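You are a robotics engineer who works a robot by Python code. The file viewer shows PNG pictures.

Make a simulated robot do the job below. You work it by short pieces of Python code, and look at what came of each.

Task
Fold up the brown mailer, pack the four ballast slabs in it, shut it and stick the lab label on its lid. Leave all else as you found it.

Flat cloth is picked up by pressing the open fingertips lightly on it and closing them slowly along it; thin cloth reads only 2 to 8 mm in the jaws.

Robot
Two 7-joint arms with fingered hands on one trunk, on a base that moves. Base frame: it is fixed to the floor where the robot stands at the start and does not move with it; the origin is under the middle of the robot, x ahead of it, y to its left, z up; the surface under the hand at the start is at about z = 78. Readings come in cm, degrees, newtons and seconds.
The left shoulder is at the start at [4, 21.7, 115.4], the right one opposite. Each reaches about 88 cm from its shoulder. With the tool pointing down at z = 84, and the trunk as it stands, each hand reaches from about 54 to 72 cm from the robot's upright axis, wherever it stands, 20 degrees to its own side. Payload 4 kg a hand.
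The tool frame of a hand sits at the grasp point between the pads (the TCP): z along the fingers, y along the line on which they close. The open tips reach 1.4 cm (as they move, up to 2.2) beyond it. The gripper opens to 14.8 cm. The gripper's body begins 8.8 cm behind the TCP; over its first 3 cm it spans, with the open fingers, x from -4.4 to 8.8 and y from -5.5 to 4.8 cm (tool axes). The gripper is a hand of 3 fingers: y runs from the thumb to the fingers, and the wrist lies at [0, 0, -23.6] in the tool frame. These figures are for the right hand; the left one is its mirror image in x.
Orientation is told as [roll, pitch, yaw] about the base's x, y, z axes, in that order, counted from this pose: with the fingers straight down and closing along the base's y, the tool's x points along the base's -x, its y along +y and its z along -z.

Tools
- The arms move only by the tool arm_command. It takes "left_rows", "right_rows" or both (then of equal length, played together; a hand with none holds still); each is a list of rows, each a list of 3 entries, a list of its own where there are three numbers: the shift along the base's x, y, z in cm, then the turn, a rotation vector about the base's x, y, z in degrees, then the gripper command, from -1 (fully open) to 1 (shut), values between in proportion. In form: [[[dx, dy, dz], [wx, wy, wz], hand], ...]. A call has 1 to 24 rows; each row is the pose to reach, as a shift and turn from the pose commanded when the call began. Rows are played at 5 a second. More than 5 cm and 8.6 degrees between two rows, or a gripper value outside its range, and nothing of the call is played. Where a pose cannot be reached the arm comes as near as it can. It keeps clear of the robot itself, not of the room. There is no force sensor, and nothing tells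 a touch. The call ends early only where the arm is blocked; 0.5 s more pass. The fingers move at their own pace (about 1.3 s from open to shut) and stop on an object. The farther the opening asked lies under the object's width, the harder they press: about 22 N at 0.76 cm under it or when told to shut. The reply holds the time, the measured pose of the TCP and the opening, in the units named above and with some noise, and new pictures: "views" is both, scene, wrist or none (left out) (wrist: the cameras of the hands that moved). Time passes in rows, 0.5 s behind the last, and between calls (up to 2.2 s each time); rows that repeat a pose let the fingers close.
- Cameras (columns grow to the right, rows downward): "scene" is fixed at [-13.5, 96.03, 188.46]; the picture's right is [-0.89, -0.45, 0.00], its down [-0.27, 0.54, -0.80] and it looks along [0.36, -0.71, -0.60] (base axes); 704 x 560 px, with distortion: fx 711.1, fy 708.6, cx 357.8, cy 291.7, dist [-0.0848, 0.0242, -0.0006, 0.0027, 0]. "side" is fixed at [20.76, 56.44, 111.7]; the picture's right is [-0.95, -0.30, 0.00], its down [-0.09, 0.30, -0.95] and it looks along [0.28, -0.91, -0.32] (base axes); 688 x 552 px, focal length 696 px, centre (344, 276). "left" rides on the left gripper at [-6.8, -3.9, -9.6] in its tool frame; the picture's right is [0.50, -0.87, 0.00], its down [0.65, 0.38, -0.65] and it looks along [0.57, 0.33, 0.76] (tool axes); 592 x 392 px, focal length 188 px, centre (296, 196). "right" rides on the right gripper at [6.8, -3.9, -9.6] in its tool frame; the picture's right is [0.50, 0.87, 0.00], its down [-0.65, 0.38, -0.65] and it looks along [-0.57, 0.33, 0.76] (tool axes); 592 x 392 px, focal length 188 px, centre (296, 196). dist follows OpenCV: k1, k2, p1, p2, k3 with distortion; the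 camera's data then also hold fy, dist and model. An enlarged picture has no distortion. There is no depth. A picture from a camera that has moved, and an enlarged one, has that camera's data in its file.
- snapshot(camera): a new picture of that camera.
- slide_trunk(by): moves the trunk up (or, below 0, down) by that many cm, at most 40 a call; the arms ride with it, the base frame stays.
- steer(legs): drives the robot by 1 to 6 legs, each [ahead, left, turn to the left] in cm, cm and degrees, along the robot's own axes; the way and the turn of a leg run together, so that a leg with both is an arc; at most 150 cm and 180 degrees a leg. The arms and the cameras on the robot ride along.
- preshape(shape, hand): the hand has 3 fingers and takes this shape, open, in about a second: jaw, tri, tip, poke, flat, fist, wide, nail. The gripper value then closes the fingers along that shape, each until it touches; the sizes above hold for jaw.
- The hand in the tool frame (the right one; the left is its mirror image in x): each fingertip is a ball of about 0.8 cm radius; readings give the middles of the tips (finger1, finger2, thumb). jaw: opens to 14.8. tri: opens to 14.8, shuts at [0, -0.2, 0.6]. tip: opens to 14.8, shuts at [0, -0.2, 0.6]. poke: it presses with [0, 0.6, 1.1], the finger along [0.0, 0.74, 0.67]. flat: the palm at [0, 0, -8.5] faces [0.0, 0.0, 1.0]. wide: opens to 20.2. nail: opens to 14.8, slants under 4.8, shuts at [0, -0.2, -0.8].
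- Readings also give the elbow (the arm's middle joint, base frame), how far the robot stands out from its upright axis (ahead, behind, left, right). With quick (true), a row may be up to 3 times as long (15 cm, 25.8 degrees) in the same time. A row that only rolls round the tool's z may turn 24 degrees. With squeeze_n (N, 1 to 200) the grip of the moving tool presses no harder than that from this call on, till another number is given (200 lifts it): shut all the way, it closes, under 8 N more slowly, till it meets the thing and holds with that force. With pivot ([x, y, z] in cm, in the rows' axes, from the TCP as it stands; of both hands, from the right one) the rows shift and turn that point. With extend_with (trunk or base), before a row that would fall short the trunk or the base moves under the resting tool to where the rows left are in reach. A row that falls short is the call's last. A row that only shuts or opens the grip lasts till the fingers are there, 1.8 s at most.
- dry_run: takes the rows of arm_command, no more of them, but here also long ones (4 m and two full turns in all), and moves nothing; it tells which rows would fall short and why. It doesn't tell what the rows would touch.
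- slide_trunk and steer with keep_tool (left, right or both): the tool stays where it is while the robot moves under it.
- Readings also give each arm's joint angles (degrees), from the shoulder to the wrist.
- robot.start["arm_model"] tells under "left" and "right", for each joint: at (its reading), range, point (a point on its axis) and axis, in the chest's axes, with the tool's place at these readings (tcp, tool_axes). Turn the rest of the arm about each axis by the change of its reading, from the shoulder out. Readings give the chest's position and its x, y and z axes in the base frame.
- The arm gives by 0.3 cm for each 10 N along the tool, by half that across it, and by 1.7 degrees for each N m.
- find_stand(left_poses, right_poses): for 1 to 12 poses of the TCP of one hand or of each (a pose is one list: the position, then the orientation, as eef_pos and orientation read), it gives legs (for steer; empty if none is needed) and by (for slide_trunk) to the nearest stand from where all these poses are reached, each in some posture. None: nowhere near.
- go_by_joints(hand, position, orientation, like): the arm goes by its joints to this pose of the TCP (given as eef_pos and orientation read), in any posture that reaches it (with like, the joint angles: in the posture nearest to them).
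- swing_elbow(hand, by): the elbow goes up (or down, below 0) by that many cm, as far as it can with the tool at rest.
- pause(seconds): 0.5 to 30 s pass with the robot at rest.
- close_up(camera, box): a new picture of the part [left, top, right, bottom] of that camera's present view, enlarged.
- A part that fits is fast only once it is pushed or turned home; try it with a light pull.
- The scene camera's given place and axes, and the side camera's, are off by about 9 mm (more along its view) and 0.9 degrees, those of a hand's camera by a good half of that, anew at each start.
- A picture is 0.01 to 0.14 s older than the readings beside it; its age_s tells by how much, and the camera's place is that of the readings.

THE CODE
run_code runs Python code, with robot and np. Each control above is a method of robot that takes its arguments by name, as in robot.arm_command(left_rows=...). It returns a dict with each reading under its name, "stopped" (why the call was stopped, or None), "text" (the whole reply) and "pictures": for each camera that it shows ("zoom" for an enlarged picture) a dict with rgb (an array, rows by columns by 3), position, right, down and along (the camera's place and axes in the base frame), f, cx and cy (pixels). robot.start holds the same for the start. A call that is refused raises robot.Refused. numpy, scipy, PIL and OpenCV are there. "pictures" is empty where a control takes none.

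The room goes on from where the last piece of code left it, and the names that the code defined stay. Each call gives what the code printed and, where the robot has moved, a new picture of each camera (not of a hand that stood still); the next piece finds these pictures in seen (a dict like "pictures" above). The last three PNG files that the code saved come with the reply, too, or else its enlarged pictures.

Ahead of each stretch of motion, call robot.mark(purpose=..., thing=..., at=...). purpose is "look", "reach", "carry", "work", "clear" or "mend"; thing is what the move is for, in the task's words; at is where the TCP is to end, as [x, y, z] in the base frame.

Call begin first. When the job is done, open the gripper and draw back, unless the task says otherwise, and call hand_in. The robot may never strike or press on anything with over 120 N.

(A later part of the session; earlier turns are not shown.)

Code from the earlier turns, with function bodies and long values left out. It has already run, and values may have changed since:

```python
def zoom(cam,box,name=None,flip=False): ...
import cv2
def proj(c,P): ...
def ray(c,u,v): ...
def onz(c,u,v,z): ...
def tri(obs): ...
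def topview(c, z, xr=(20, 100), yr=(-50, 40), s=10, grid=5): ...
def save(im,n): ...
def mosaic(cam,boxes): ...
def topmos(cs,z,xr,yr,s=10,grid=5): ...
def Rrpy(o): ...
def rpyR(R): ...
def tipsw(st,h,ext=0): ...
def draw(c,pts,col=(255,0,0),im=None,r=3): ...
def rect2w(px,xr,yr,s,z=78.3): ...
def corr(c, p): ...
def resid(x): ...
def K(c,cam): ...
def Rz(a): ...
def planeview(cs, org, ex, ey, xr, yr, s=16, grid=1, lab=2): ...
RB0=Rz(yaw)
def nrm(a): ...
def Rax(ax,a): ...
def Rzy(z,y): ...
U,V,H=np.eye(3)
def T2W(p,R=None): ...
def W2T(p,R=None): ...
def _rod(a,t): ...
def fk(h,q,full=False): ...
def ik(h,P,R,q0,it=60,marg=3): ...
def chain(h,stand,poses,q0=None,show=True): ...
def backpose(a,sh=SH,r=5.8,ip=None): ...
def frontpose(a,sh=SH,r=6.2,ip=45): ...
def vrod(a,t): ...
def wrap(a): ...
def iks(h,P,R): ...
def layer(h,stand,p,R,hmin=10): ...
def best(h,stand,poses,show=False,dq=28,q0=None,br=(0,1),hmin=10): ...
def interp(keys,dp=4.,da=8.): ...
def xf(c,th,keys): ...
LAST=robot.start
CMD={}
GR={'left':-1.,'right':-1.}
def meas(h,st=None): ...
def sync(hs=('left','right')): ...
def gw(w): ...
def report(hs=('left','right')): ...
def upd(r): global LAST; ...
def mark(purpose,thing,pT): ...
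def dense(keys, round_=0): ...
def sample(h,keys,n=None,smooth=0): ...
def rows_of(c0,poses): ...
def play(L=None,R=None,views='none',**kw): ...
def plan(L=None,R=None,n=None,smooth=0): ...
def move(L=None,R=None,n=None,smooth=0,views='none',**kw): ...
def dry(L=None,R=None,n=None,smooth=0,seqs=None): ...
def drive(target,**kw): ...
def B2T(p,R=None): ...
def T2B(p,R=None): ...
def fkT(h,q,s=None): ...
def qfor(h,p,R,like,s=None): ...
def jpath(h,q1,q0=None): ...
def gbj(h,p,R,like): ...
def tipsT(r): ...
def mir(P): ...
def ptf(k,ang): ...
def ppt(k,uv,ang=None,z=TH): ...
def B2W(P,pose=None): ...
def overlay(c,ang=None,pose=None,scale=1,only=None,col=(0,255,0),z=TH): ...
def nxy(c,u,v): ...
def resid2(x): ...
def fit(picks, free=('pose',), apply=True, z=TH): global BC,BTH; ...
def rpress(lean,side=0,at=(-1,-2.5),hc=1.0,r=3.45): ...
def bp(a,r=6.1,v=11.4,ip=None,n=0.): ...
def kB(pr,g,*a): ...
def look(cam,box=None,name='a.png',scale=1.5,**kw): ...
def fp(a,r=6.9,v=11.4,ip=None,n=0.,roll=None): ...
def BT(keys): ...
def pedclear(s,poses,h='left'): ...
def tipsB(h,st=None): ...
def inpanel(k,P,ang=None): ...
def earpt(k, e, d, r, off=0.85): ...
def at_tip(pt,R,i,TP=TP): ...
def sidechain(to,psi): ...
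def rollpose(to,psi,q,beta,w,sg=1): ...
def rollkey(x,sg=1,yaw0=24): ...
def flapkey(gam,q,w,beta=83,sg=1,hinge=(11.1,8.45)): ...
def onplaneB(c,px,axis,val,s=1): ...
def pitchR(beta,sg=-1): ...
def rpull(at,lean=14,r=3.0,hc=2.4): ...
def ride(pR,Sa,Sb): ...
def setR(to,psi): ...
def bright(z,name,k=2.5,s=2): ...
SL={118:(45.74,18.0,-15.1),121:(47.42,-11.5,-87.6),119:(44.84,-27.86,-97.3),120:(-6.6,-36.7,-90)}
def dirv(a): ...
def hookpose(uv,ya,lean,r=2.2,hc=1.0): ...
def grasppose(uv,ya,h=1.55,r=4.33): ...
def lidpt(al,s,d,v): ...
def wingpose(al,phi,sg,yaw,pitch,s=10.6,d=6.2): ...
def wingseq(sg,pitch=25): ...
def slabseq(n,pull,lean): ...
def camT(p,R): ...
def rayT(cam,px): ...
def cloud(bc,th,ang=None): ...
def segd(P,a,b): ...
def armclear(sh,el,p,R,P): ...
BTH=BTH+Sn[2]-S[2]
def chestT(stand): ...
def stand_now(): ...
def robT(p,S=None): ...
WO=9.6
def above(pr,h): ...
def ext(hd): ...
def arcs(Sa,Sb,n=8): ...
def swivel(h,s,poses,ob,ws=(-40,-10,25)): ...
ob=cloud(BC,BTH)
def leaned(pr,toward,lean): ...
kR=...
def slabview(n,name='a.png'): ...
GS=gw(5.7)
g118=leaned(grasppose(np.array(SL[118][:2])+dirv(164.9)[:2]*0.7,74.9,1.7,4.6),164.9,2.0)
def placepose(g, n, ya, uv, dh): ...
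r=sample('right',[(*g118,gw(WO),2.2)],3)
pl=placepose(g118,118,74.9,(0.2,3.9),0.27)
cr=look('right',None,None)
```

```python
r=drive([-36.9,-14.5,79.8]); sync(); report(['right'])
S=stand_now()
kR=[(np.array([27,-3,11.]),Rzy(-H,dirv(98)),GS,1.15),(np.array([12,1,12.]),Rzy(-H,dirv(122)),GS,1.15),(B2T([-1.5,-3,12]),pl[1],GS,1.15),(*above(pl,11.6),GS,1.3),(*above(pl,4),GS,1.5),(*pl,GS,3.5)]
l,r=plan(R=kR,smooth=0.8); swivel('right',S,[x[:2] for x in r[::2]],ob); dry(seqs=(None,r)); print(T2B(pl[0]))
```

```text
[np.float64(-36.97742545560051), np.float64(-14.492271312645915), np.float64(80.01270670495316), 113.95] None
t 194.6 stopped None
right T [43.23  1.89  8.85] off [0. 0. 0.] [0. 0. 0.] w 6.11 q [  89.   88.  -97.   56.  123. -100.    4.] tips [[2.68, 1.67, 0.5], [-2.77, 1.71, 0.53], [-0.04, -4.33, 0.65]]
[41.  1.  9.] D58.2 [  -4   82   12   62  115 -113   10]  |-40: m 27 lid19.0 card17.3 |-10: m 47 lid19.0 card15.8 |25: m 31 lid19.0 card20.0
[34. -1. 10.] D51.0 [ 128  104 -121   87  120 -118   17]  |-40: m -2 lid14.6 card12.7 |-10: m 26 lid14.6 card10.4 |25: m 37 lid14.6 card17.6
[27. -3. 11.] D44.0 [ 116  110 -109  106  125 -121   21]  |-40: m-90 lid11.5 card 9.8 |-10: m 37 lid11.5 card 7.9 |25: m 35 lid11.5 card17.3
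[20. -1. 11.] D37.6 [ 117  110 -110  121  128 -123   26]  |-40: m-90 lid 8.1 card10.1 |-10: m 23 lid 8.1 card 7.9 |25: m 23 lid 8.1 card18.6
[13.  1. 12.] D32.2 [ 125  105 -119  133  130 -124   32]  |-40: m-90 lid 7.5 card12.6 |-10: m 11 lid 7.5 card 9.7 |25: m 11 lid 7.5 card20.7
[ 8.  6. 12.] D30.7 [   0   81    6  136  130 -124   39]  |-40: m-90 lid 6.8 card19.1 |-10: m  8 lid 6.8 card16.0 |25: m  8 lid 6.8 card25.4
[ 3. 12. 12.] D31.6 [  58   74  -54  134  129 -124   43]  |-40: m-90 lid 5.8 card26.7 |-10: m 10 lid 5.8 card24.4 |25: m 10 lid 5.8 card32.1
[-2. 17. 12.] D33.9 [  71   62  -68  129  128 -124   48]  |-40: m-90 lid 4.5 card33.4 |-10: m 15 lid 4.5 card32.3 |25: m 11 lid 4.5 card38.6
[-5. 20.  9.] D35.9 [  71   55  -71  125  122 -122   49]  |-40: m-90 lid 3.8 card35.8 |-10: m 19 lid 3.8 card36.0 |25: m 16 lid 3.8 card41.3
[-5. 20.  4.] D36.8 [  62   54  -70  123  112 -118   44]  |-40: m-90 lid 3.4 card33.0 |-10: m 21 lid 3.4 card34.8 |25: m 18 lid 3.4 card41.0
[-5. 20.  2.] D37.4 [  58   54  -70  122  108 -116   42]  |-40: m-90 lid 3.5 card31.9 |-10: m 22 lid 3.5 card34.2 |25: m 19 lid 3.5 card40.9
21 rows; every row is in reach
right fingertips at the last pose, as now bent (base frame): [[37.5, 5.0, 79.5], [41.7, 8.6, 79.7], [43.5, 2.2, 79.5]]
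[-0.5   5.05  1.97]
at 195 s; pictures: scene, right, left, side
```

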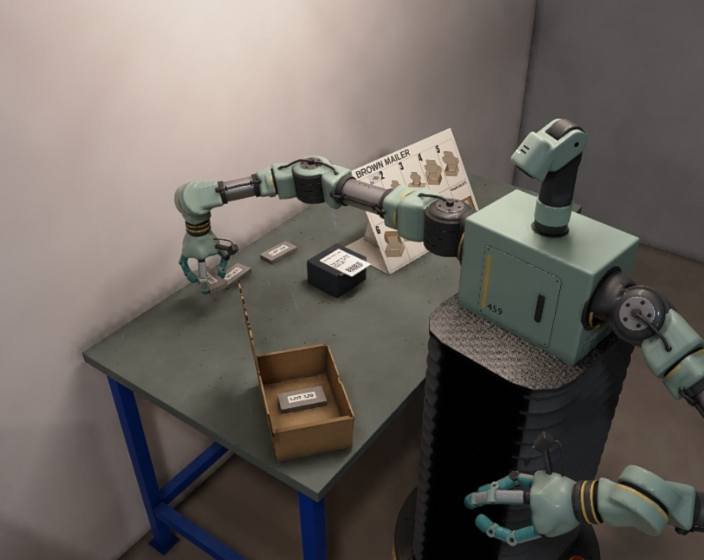

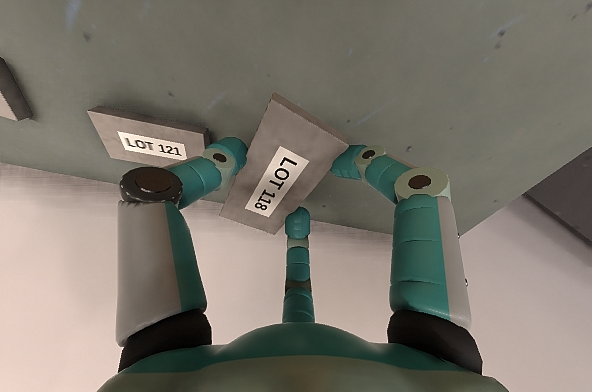

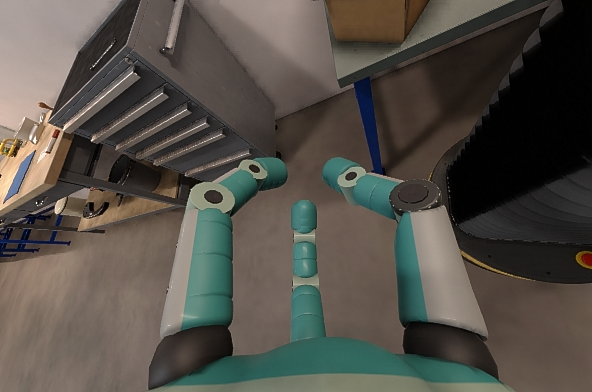

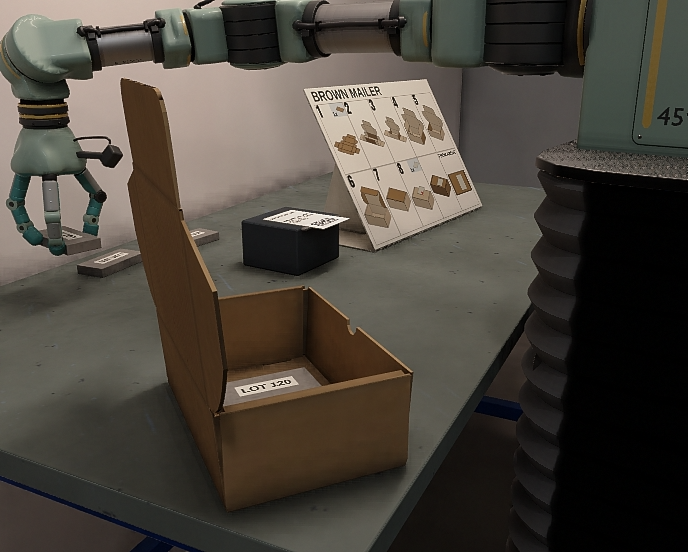

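```python
mark('carry','ballast slab',pl[0])
play(None,r); report(['right'])
cr=look('right',None,'a.png',2); sc=look('scene',[230,320,380,470],'b.png',1.5)
```

```text
t 200.0 stopped None
right T [-4.66 20.18  2.08] off [-0.08 -0.14  0.11] [ 0.22 -0.05 -0.03] w 6.1 q [  72.   55.  -88.  123.  103. -102.   40.] tips [[2.68, 1.67, 0.5], [-2.77, 1.71, 0.53], [-0.04, -4.33, 0.65]]
at 200 s; pictures: scene, right, side, a.png, b.png
```

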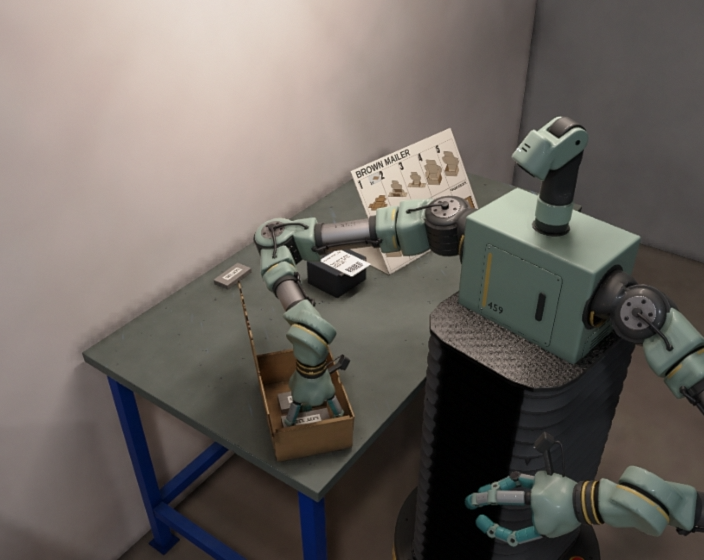

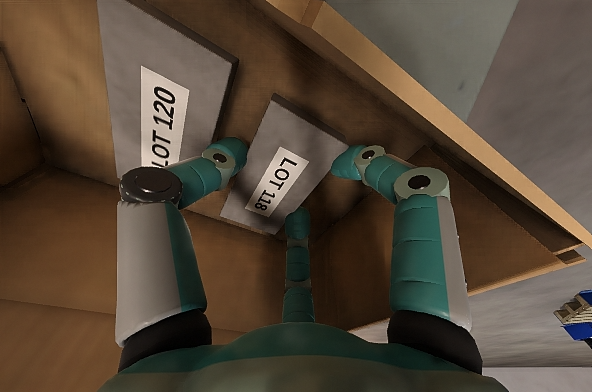

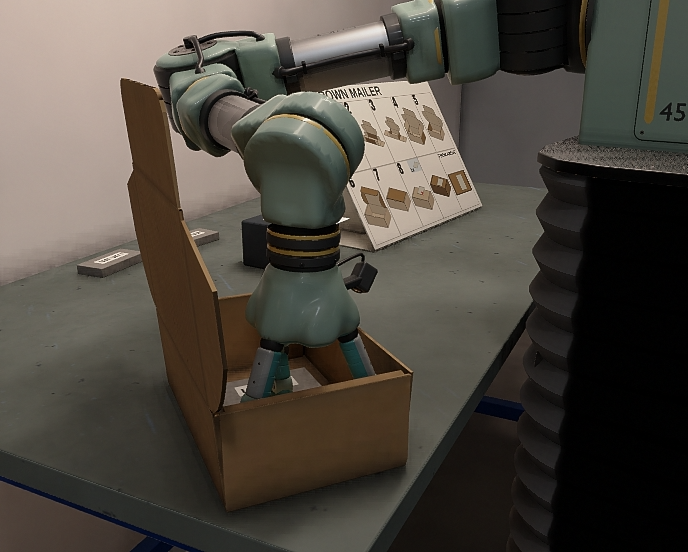

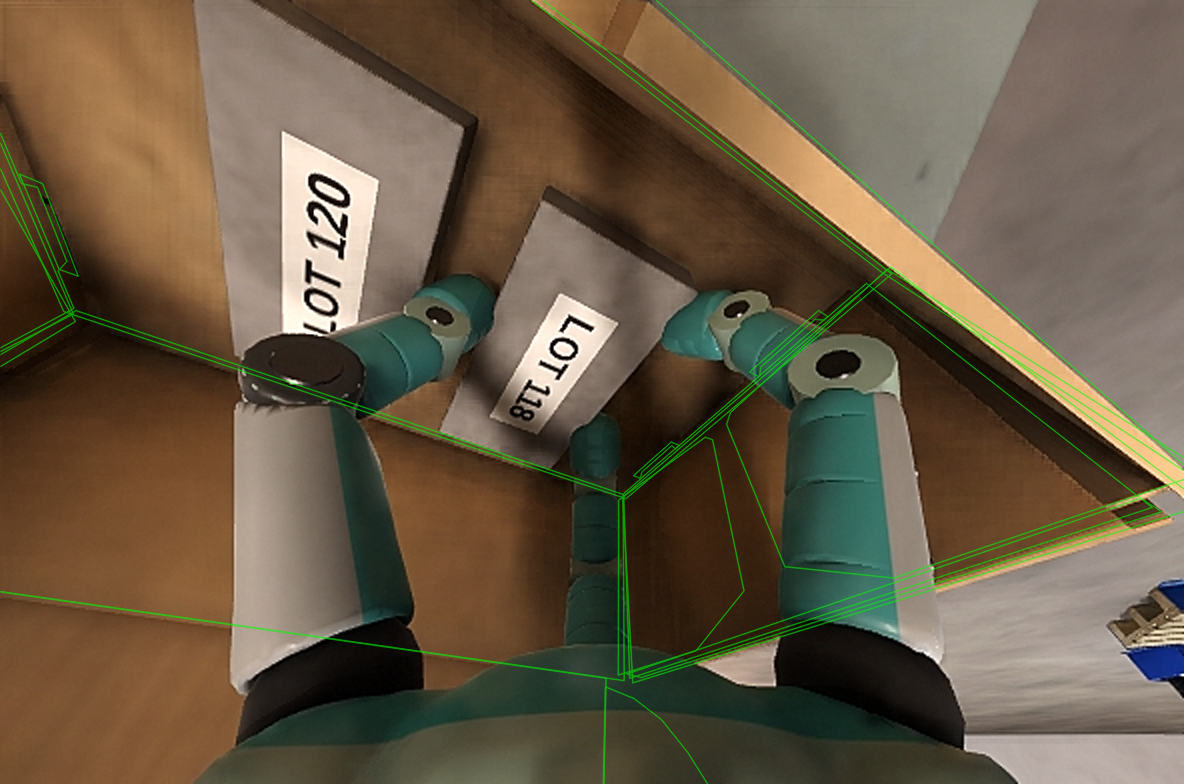

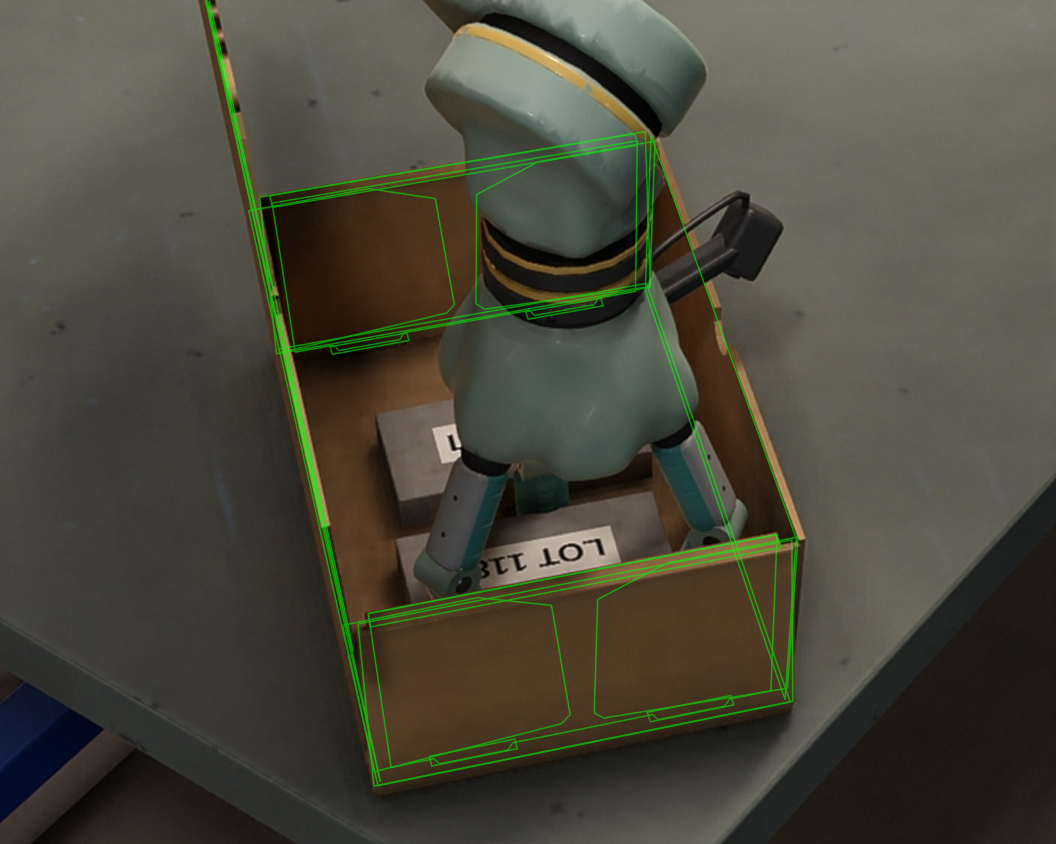

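```python
SL[121]=(47.75,-11.7,-87.6); SL[119]=(45.15,-28.05,-97.3)
g121=grasppose(SL[121][:2],182.4,1.65,4.6)
w1=gw(7.6)
r0=[(*CMD['right'],w1)]
kR=[(*above(pl,4),w1,1.6),(*above(pl,11.4),w1),(B2T([-1.5,-3,12.2]),Rzy(-H,dirv(146)),gw(8.2)),(np.array([13,1,12.]),Rzy(-H,dirv(160)),gw(WO)),(np.array([38,-9,8.]),Rzy(-H,dirv(180)),gw(WO)),(*above(g121,5.5),gw(WO),1.3)]
g_=GR['right']; GR['right']=w1; l,r=plan(R=kR,smooth=0.7); GR['right']=g_
dry(seqs=(None,r0+r+[(*g121,gw(WO))]))
mark('clear','ballast slab',r[3][0]); play(None,r0+r[:3])
mark('reach','ballast slab',g121[0]); play(None,r[3:]); report(['right']); print(W2T(LAST['right_elbow']))
slabview(121); sc=look('scene',[230,320,380,470],'b.png',1.5)
```

```text
21 rows; every row is in reach
right fingertips at the last pose, as now bent (base frame): [[84.3, -36.6, 79.2], [84.9, -31.1, 79.3], [90.6, -34.5, 79.1]]
t 206.0 stopped None
right T [ 46.43 -11.73   5.69] off [-0.17  0.02  0.19] [ 0.1   0.1  -0.39] w 9.49 q [  95.   96. -113.   44.  130.  -92. -128.] tips [[4.82, 2.81, 0.62], [-4.81, 2.83, 0.59], [-0.06, -5.61, 0.59]]
[ 20.92 -21.67  34.97]
at 206 s; pictures: scene, right, side, a.png, b.png
```

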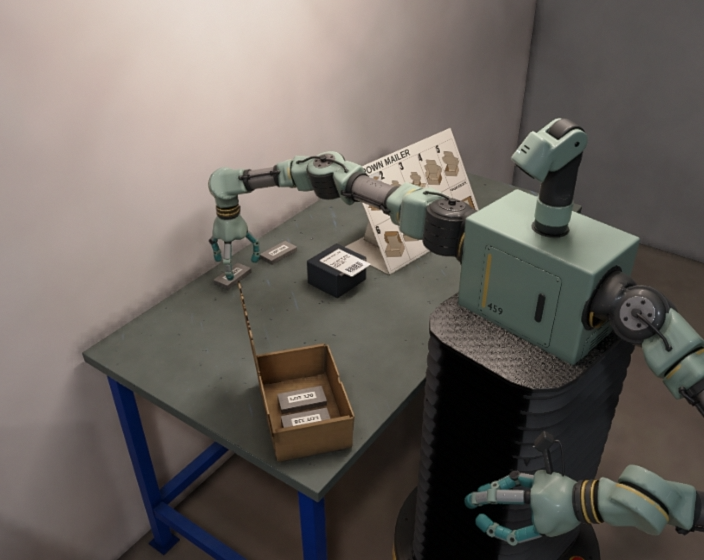

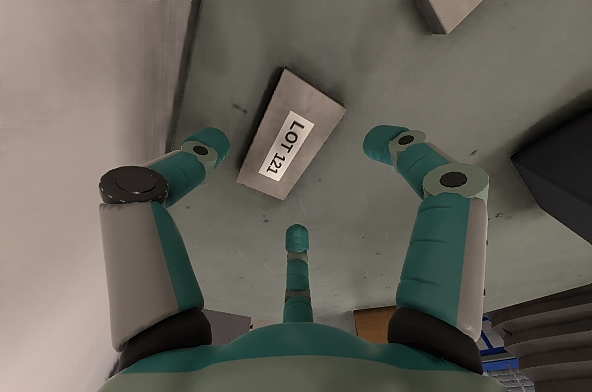

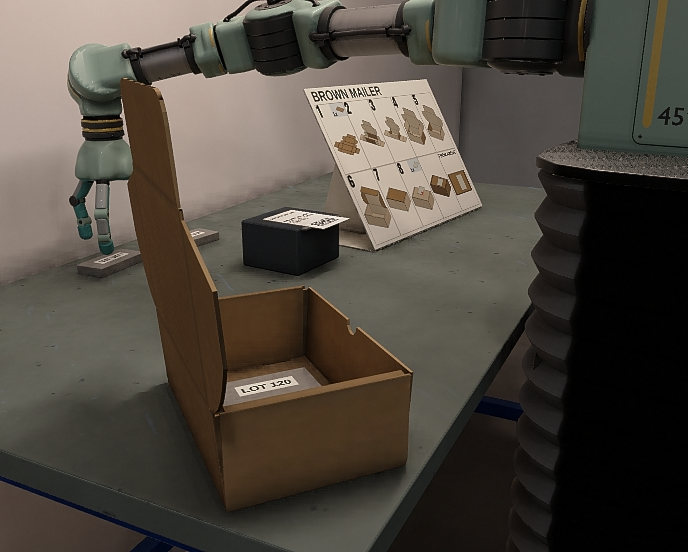

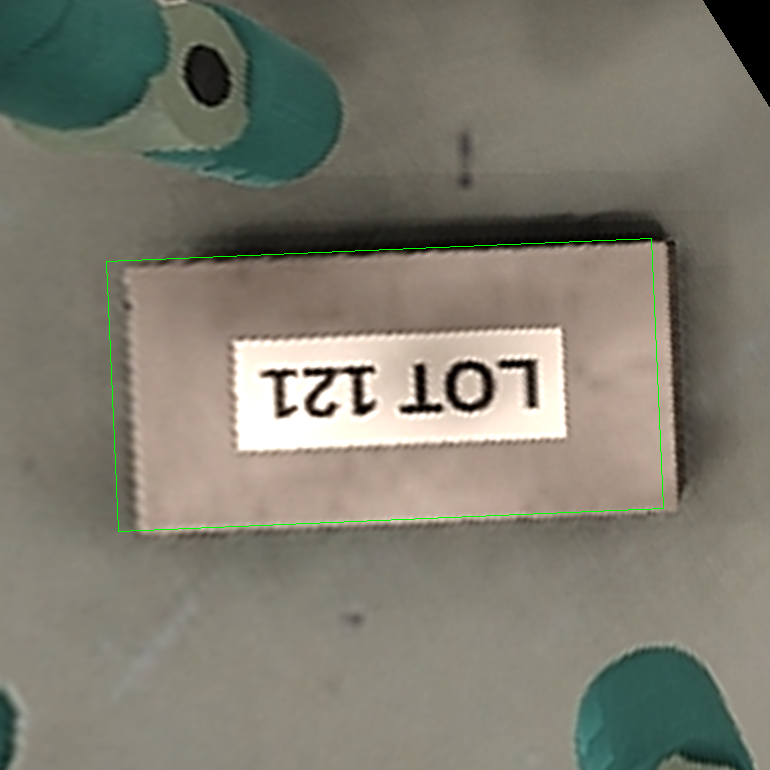

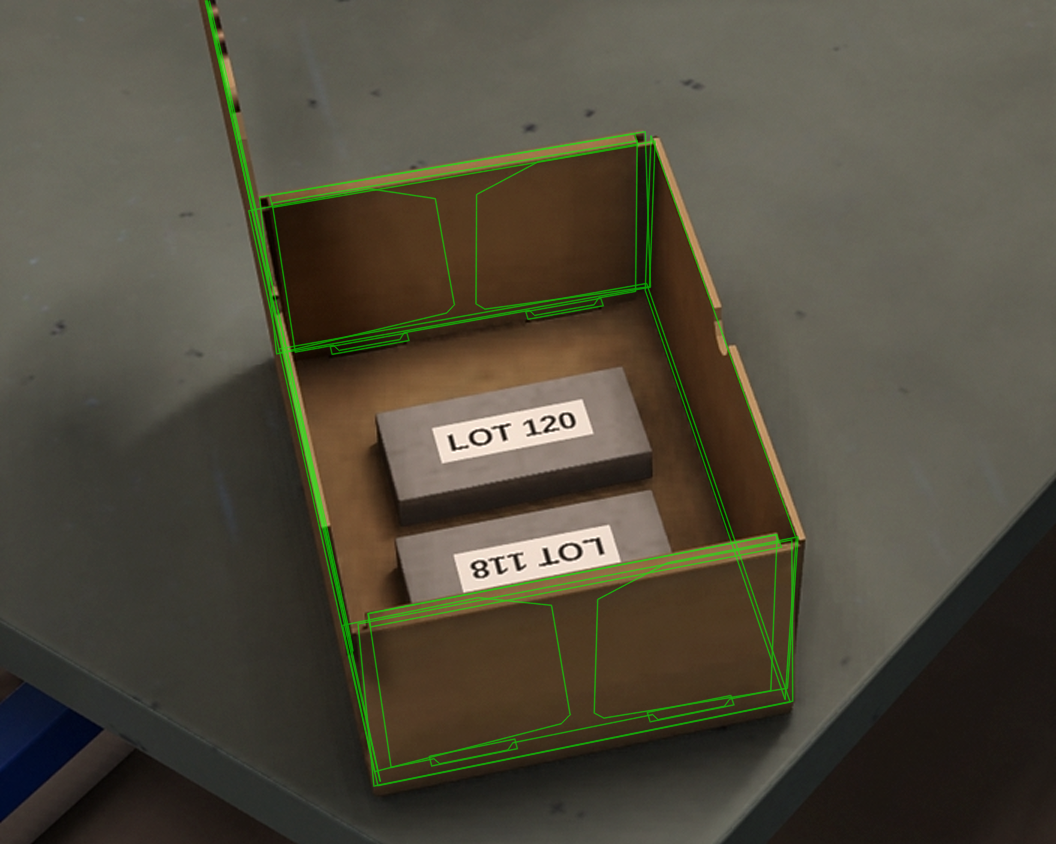

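```python
q=[onplaneB(sc,p,2,1.72,1.5) for p in((376,414),(622,368),(651,452),(400,500),(396,537),(652,490))]; print(np.round(q,2))
STK={'R':np.mean(q[:4],0)[:2],'L':np.mean(q[4:],0)[:2]+[0,2.46]}; print(STK)
SL[121]=(47.75,-12.0,-87.6); GS=gw(5.9)
g121=grasppose(SL[121][:2],182.4,1.58,4.6)
mark('reach','ballast slab',g121[0])
r=sample('right',[(*g121,gw(WO),2.2)],3)
play(None,r+[(*g121,GS)]); report(['right'])
print([np.round(W2T(t),2) for t in tipsw(LAST,'right')])
pl=placepose(g121,121,182.4,STK['L'],1.72)
mark('carry','ballast slab',pl[0])
play(None,[(g121[0]+d_,g121[1],GS) for d_ in([0,0,0.5],[0,0,1.8],[-0.5,0,3.6])]); report(['right'])
cr=look('right',None,None); bright(cr,'a.png',1.2)
```

```text
[[ 4.65 -5.57  1.72]
 [-5.27 -5.63  1.72]
 [-5.32 -0.72  1.72]
 [ 4.56 -0.67  1.72]
 [ 5.05  1.22  1.72]
 [-4.9   1.3   1.72]]
{'R': array([-0.35, -3.15]), 'L': array([0.07, 3.72])}
t 209.3 stopped None
right T [ 46.47 -12.03   1.75] off [-0.13  0.02  0.17] [-0.    0.1   0.11] w 6.12 q [  89.   92. -124.   41.  141.  -81. -136.] tips [[2.72, 2.06, 0.52], [-2.69, 2.01, 0.51], [0.04, -4.16, 0.57]]
[array([ 44.53, -14.84,   1.23]), array([44.34, -9.43,  1.24]), array([ 50.63, -11.89,   1.17])]
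t 210.5 stopped None
right T [ 45.91 -12.21   5.36] off [-0.19 -0.16  0.18] [0.1  0.1  0.01] w 6.04 q [  93.   97. -111.   47.  130.  -92. -127.] tips [[2.85, 2.13, 0.49], [-2.76, 2.08, 0.53], [0.03, -4.17, 0.53]]
at 210 s; pictures: scene, right, side, a.png
```

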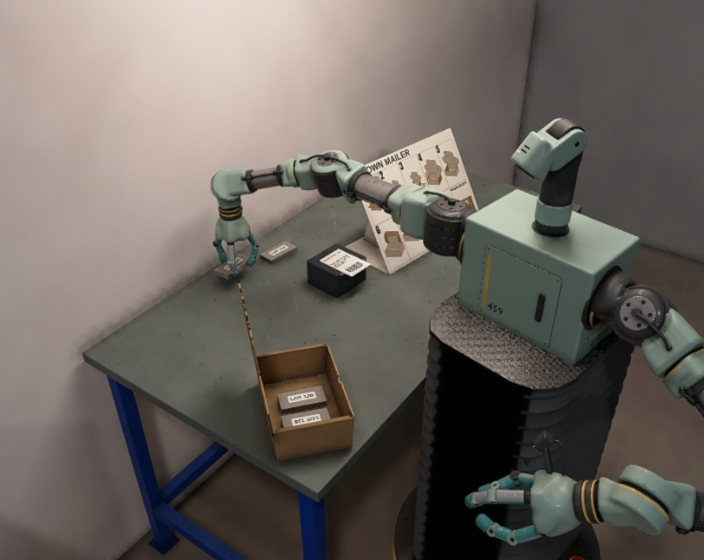

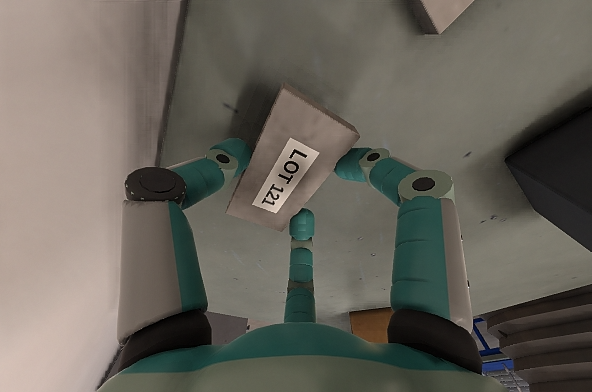

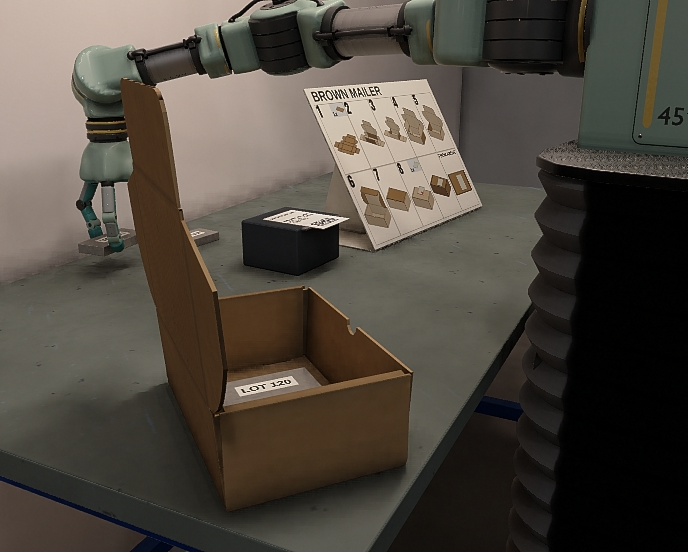

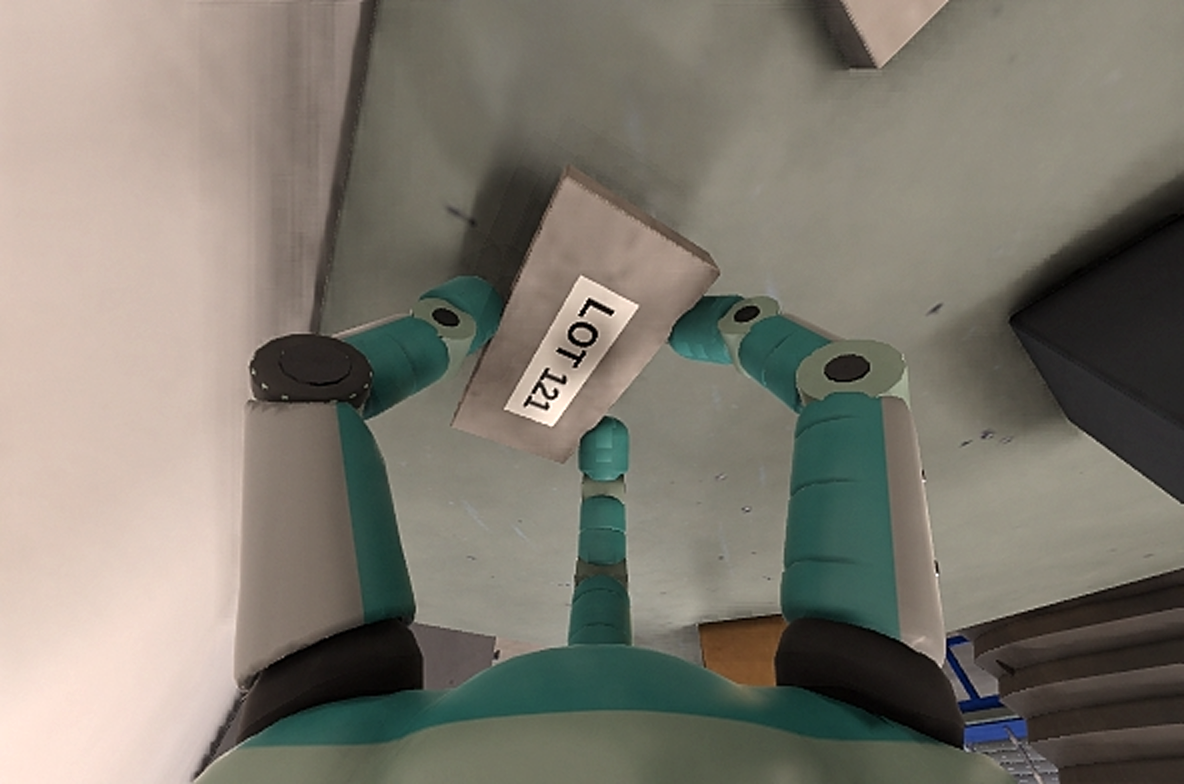

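```python
kR=[(np.array([36,-8,9.5]),Rzy(-H,dirv(176)),GS,1.15),(np.array([13,1,12.]),Rzy(-H,dirv(155)),GS,1.15),(B2T([-1.2,-3,12]),Rzy(-H,dirv(143)),GS,1.15),(*above(pl,11.6),GS,1.3),(*above(pl,5.2),GS,1.5),(*pl,GS,3.5)]
l,r=plan(R=kR,smooth=0.8); dry(seqs=(None,r))
play(None,r); report(['right'])
cr=look('right',None,'a.png',2); sc=look('scene',[230,320,380,470],'b.png',1.5)
```

```text
22 rows; every row is in reach
right fingertips at the last pose, as now bent (base frame): [[37.8, 5.5, 80.9], [41.9, 9.1, 80.9], [43.9, 2.6, 80.8]]
t 215.5 stopped None
right T [-4.29 20.63  3.64] off [-0.22 -0.01  0.34] [ 0.29 -0.12  0.16] w 6.1 q [  70.   56.  -82.  122.  110. -108.   39.] tips [[2.73, 1.94, 0.42], [-2.7, 2.07, 0.45], [0.03, -4.17, 0.53]]
at 215 s; pictures: scene, right, side, a.png, b.png
```

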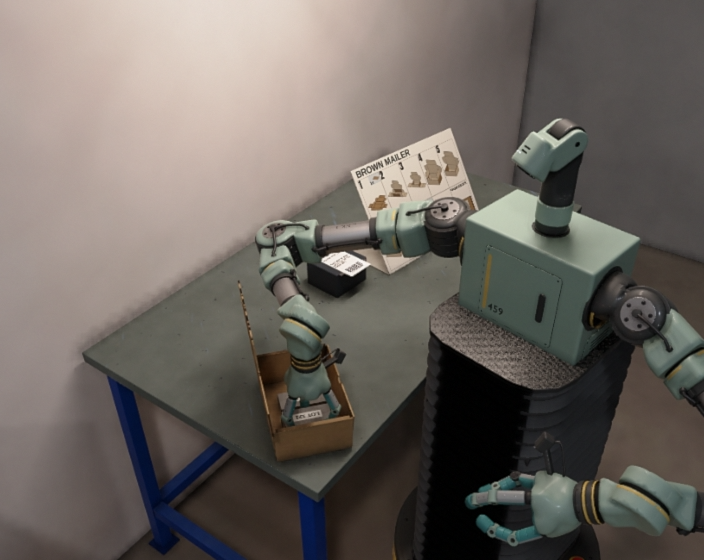

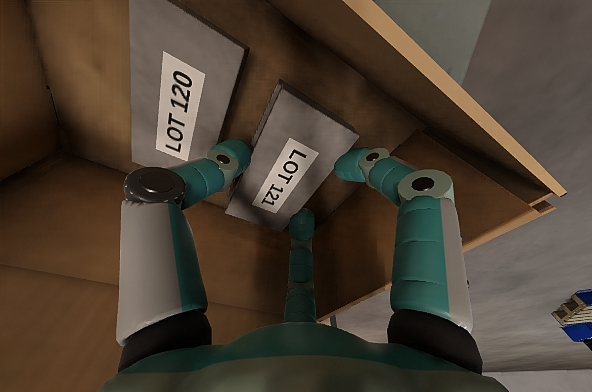

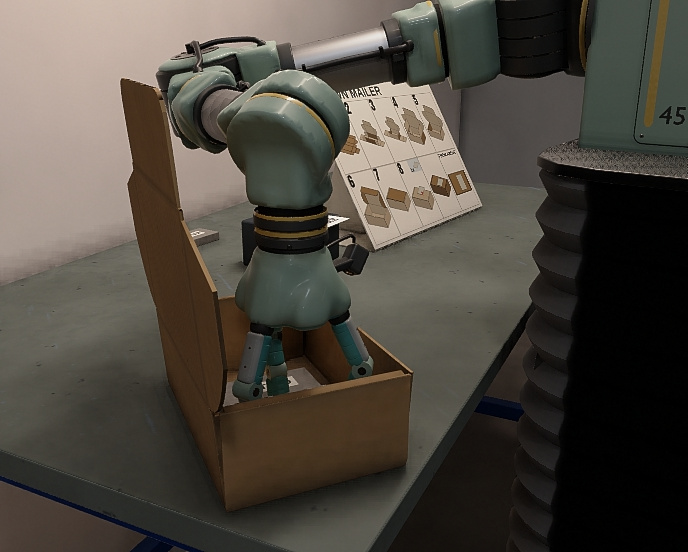

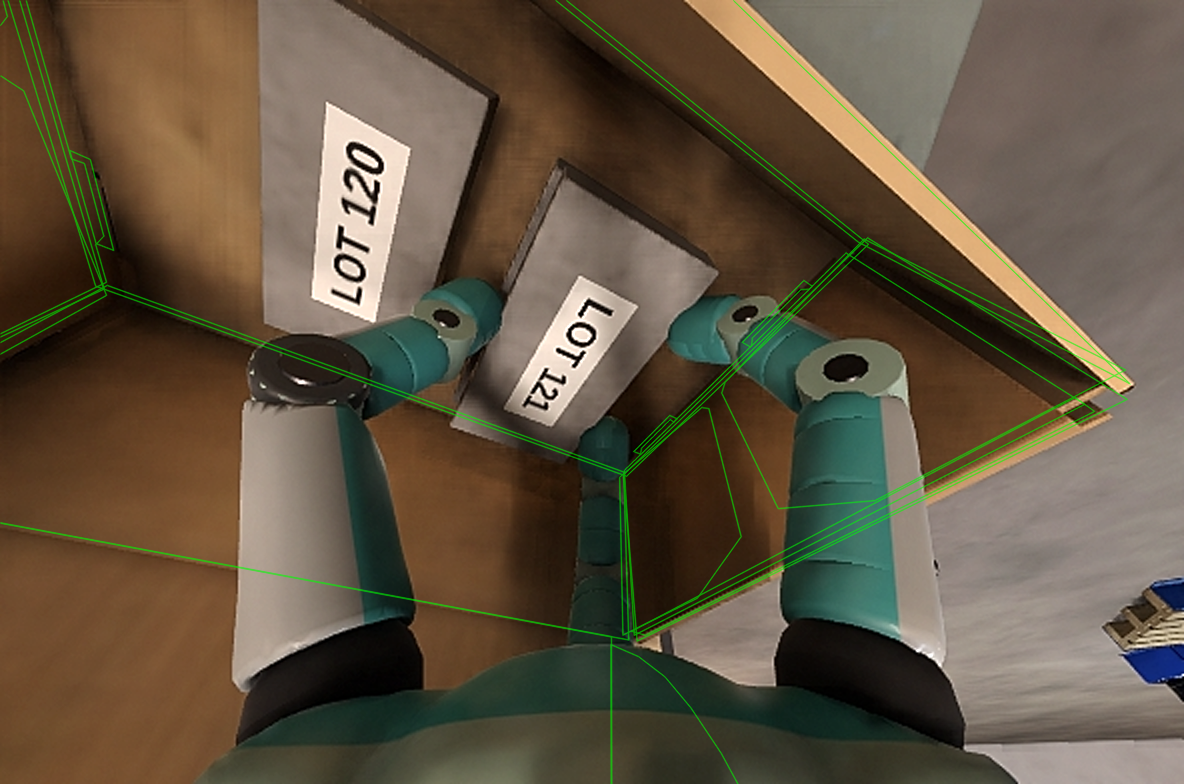

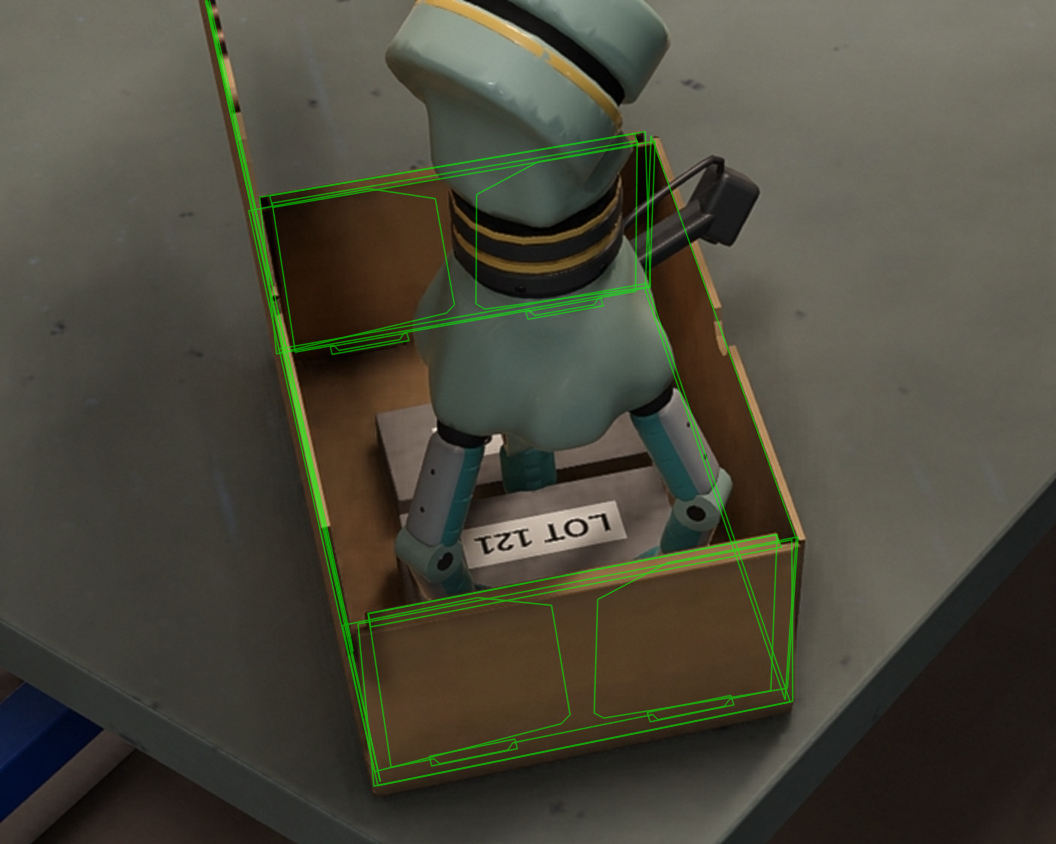

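```python
SL[119]=(45.15,-28.35,-97.3); g119=grasppose(SL[119][:2],172.7,1.5,4.6)
pd=(pl[0]+[0,0,-0.15],pl[1]); r0=[(*pd,GS),(*pd,w1)]
kR=[(*above(pl,5.5),w1,1.6),(*above(pl,11.4),w1),(B2T([-1.5,-3,12.2]),Rzy(-H,dirv(145)),gw(8.2)),(np.array([13,1,12.]),Rzy(-H,dirv(154)),gw(WO)),(np.array([37,-13,9.]),Rzy(-H,dirv(167)),gw(WO)),(np.array([43,-23,6.5]),Rzy(-H,dirv(171)),gw(WO),1.1),(*above(g119,5.3),gw(WO),1.4)]
sv=dict(CMD); g_=GR['right']; GR['right']=w1; CMD['right']=pd; l,r=plan(R=kR,smooth=0.7); GR['right']=g_; CMD.update(sv)
swivel('right',stand_now(),[x[:2] for x in r[9::2]]+[g119],ob,ws=(-20,5,25))
dry(seqs=(None,r0+r+[(*g119,gw(WO))]))
```

```text
[17. -1. 12.] D34.7 [  79  108  -84  127  121 -101  -26]  |-20: m 17 lid 8.4 card 7.6 |5: m 17 lid 8.4 card11.0 |25: m 17 lid 8.4 card18.9
[24. -5. 11.] D40.3 [  84  114  -91  115  121 -100  -48]  |-20: m 29 lid13.1 card 6.1 |5: m 29 lid13.1 card 9.8 |25: m 29 lid13.1 card16.8
[ 31. -10.  10.] D46.8 [  87  115  -94   99  121 -100  -69]  |-20: m 28 lid19.7 card 5.8 |5: m 32 lid19.7 card 9.2 |25: m 31 lid19.7 card15.0
[ 38. -14.   9.] D53.0 [ 90 114 -98  81 122 -99 -90]  |-20: m 29 lid27.1 card 6.1 |5: m 33 lid27.1 card 8.7 |25: m 34 lid27.1 card13.2
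[ 42. -21.   7.] D57.4 [  95  114 -102   66  122  -98 -108]  |-20: m 30 lid34.6 card 6.1 |5: m 33 lid34.6 card 8.1 |25: m 32 lid34.6 card10.9
[ 44. -27.   6.] D60.6 [  99  114 -107   52  122  -98 -125]  |-20: m 30 lid36.7 card 5.6 |5: m 33 lid37.8 card 6.1 |25: m 29 lid37.7 card 7.8
[ 44. -28.   2.] D61.8 [ 110  114 -117   45  119  -93 -132]  |-20: m 30 lid36.0 card 5.2 |5: m 30 lid36.9 card 5.0 |25: m 25 lid37.0 card 6.0
24 rows; every row is in reach
right fingertips at the last pose, as now bent (base frame): [[78.6, -52.0, 79.1], [80.0, -46.7, 79.1], [85.2, -51.1, 79.0]]
at 215 s; pictures: scene, side
```

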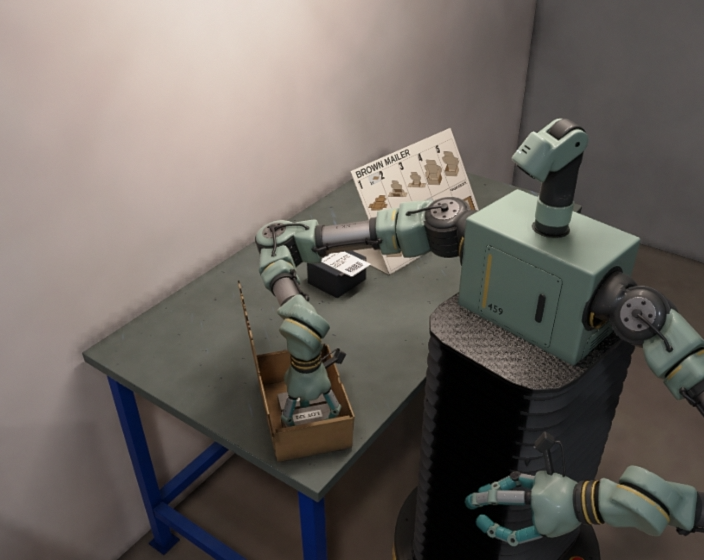

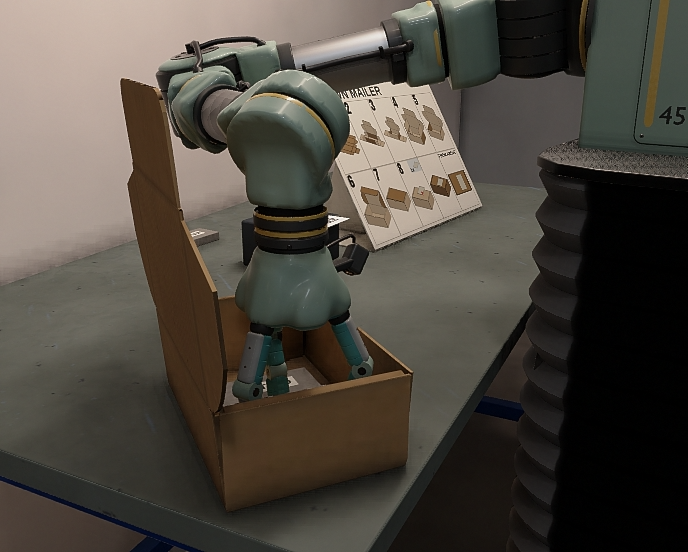

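```python
mark('clear','ballast slab',r[2][0]); play(None,r0+r[:3])
mark('reach','ballast slab',g119[0]); play(None,r[3:]); report(['right']); print(W2T(LAST['right_elbow']))
slabview(119); sc=look('scene',[230,320,380,470],'b.png',1.5)
```

```text
t 223.1 stopped None
right T [ 44.   -28.4    5.48] off [-0.01 -0.2   0.18] [-0.07  0.21 -0.09] w 9.65 q [ 100.  115. -105.   50.  121. -100. -126.] tips [[4.79, 2.8, 0.54], [-4.73, 2.78, 0.62], [0.01, -5.6, 0.63]]
[ 16.48 -32.95  32.9 ]
at 223 s; pictures: scene, right, side, a.png, b.png
```

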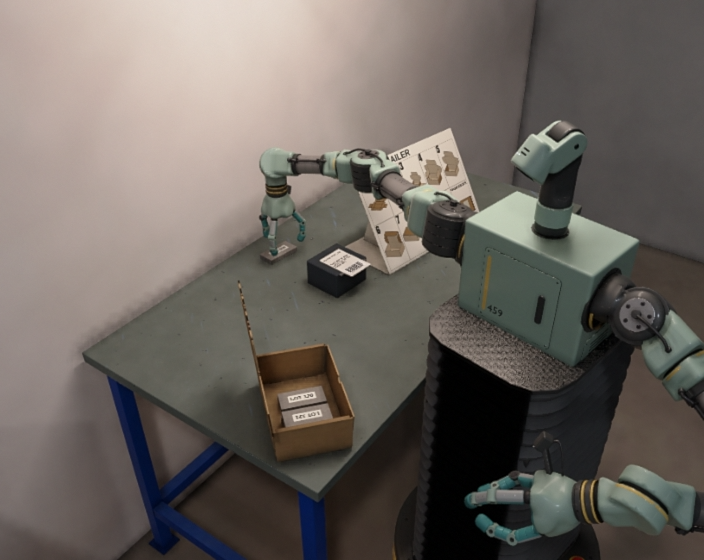

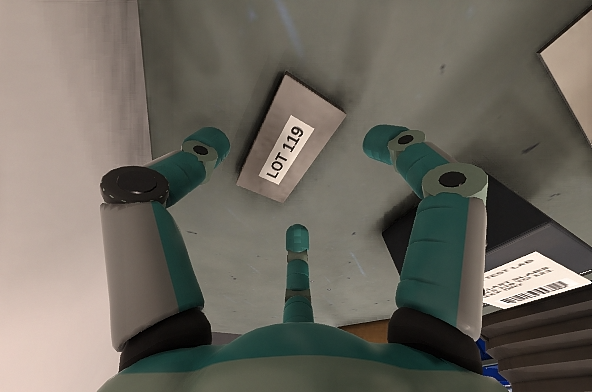

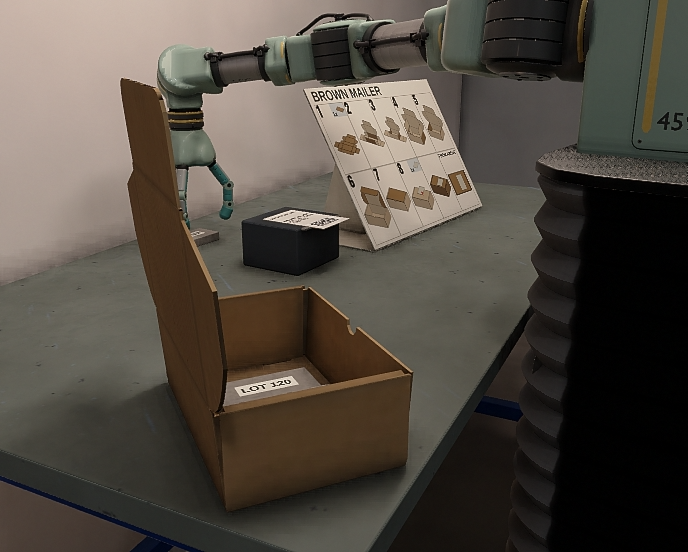

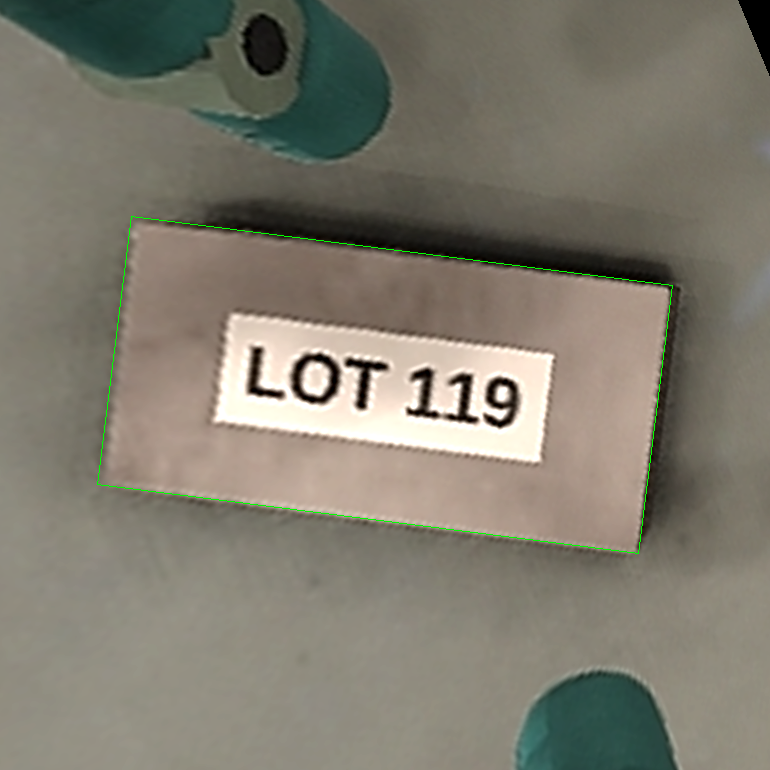

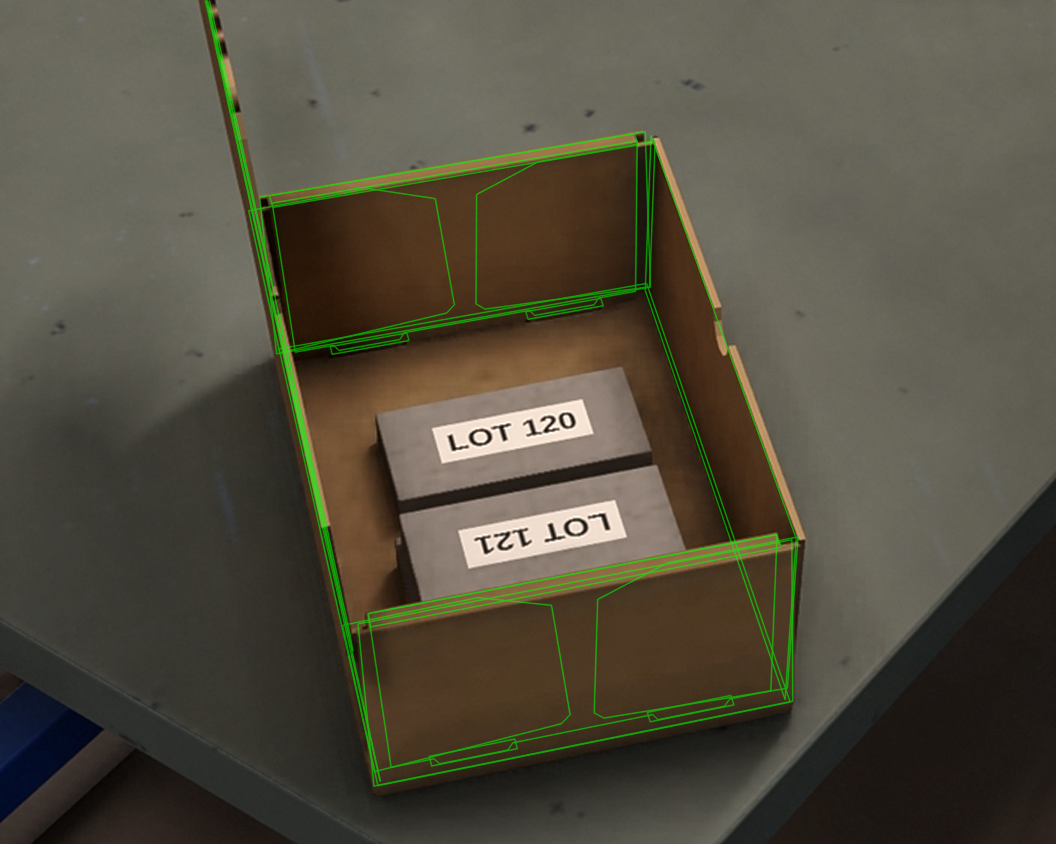

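```python
g119=grasppose((45.12,-28.25),172.7,1.5,4.6); SL[119]=(45.12,-28.25,-97.3)
mark('reach','ballast slab',g119[0])
r=sample('right',[(*g119,gw(WO),2.2)],3)
play(None,r+[(*g119,GS)]); report(['right'])
pl=placepose(g119,119,172.7,STK['R']+[0,-0.35],1.6)
mark('carry','ballast slab',pl[0])
play(None,[(g119[0]+d_,g119[1],GS) for d_ in([0,0,0.5],[0,0,1.8],[0,0.5,3.6])]); report(['right'])
cr=look('right',None,None); bright(cr,'a.png',1.2)
```

```text
t 225.5 stopped None
right T [ 43.95 -28.22   1.71] off [-0.03 -0.11  0.21] [-0.07  0.21 -0.09] w 5.83 q [ 106.  114. -114.   47.  120.  -94. -130.] tips [[2.11, 1.72, 0.4], [-2.34, 1.85, 0.43], [0.05, -4.21, 0.6]]
t 226.7 stopped None
right T [ 43.82 -27.83   5.25] off [-0.16 -0.23  0.15] [ 0.03  0.2  -0.09] w 6.16 q [ 100.  115. -106.   51.  122.  -99. -126.] tips [[2.91, 1.76, 0.54], [-2.93, 1.9, 0.52], [0.05, -4.21, 0.6]]
at 227 s; pictures: scene, right, side, a.png
```

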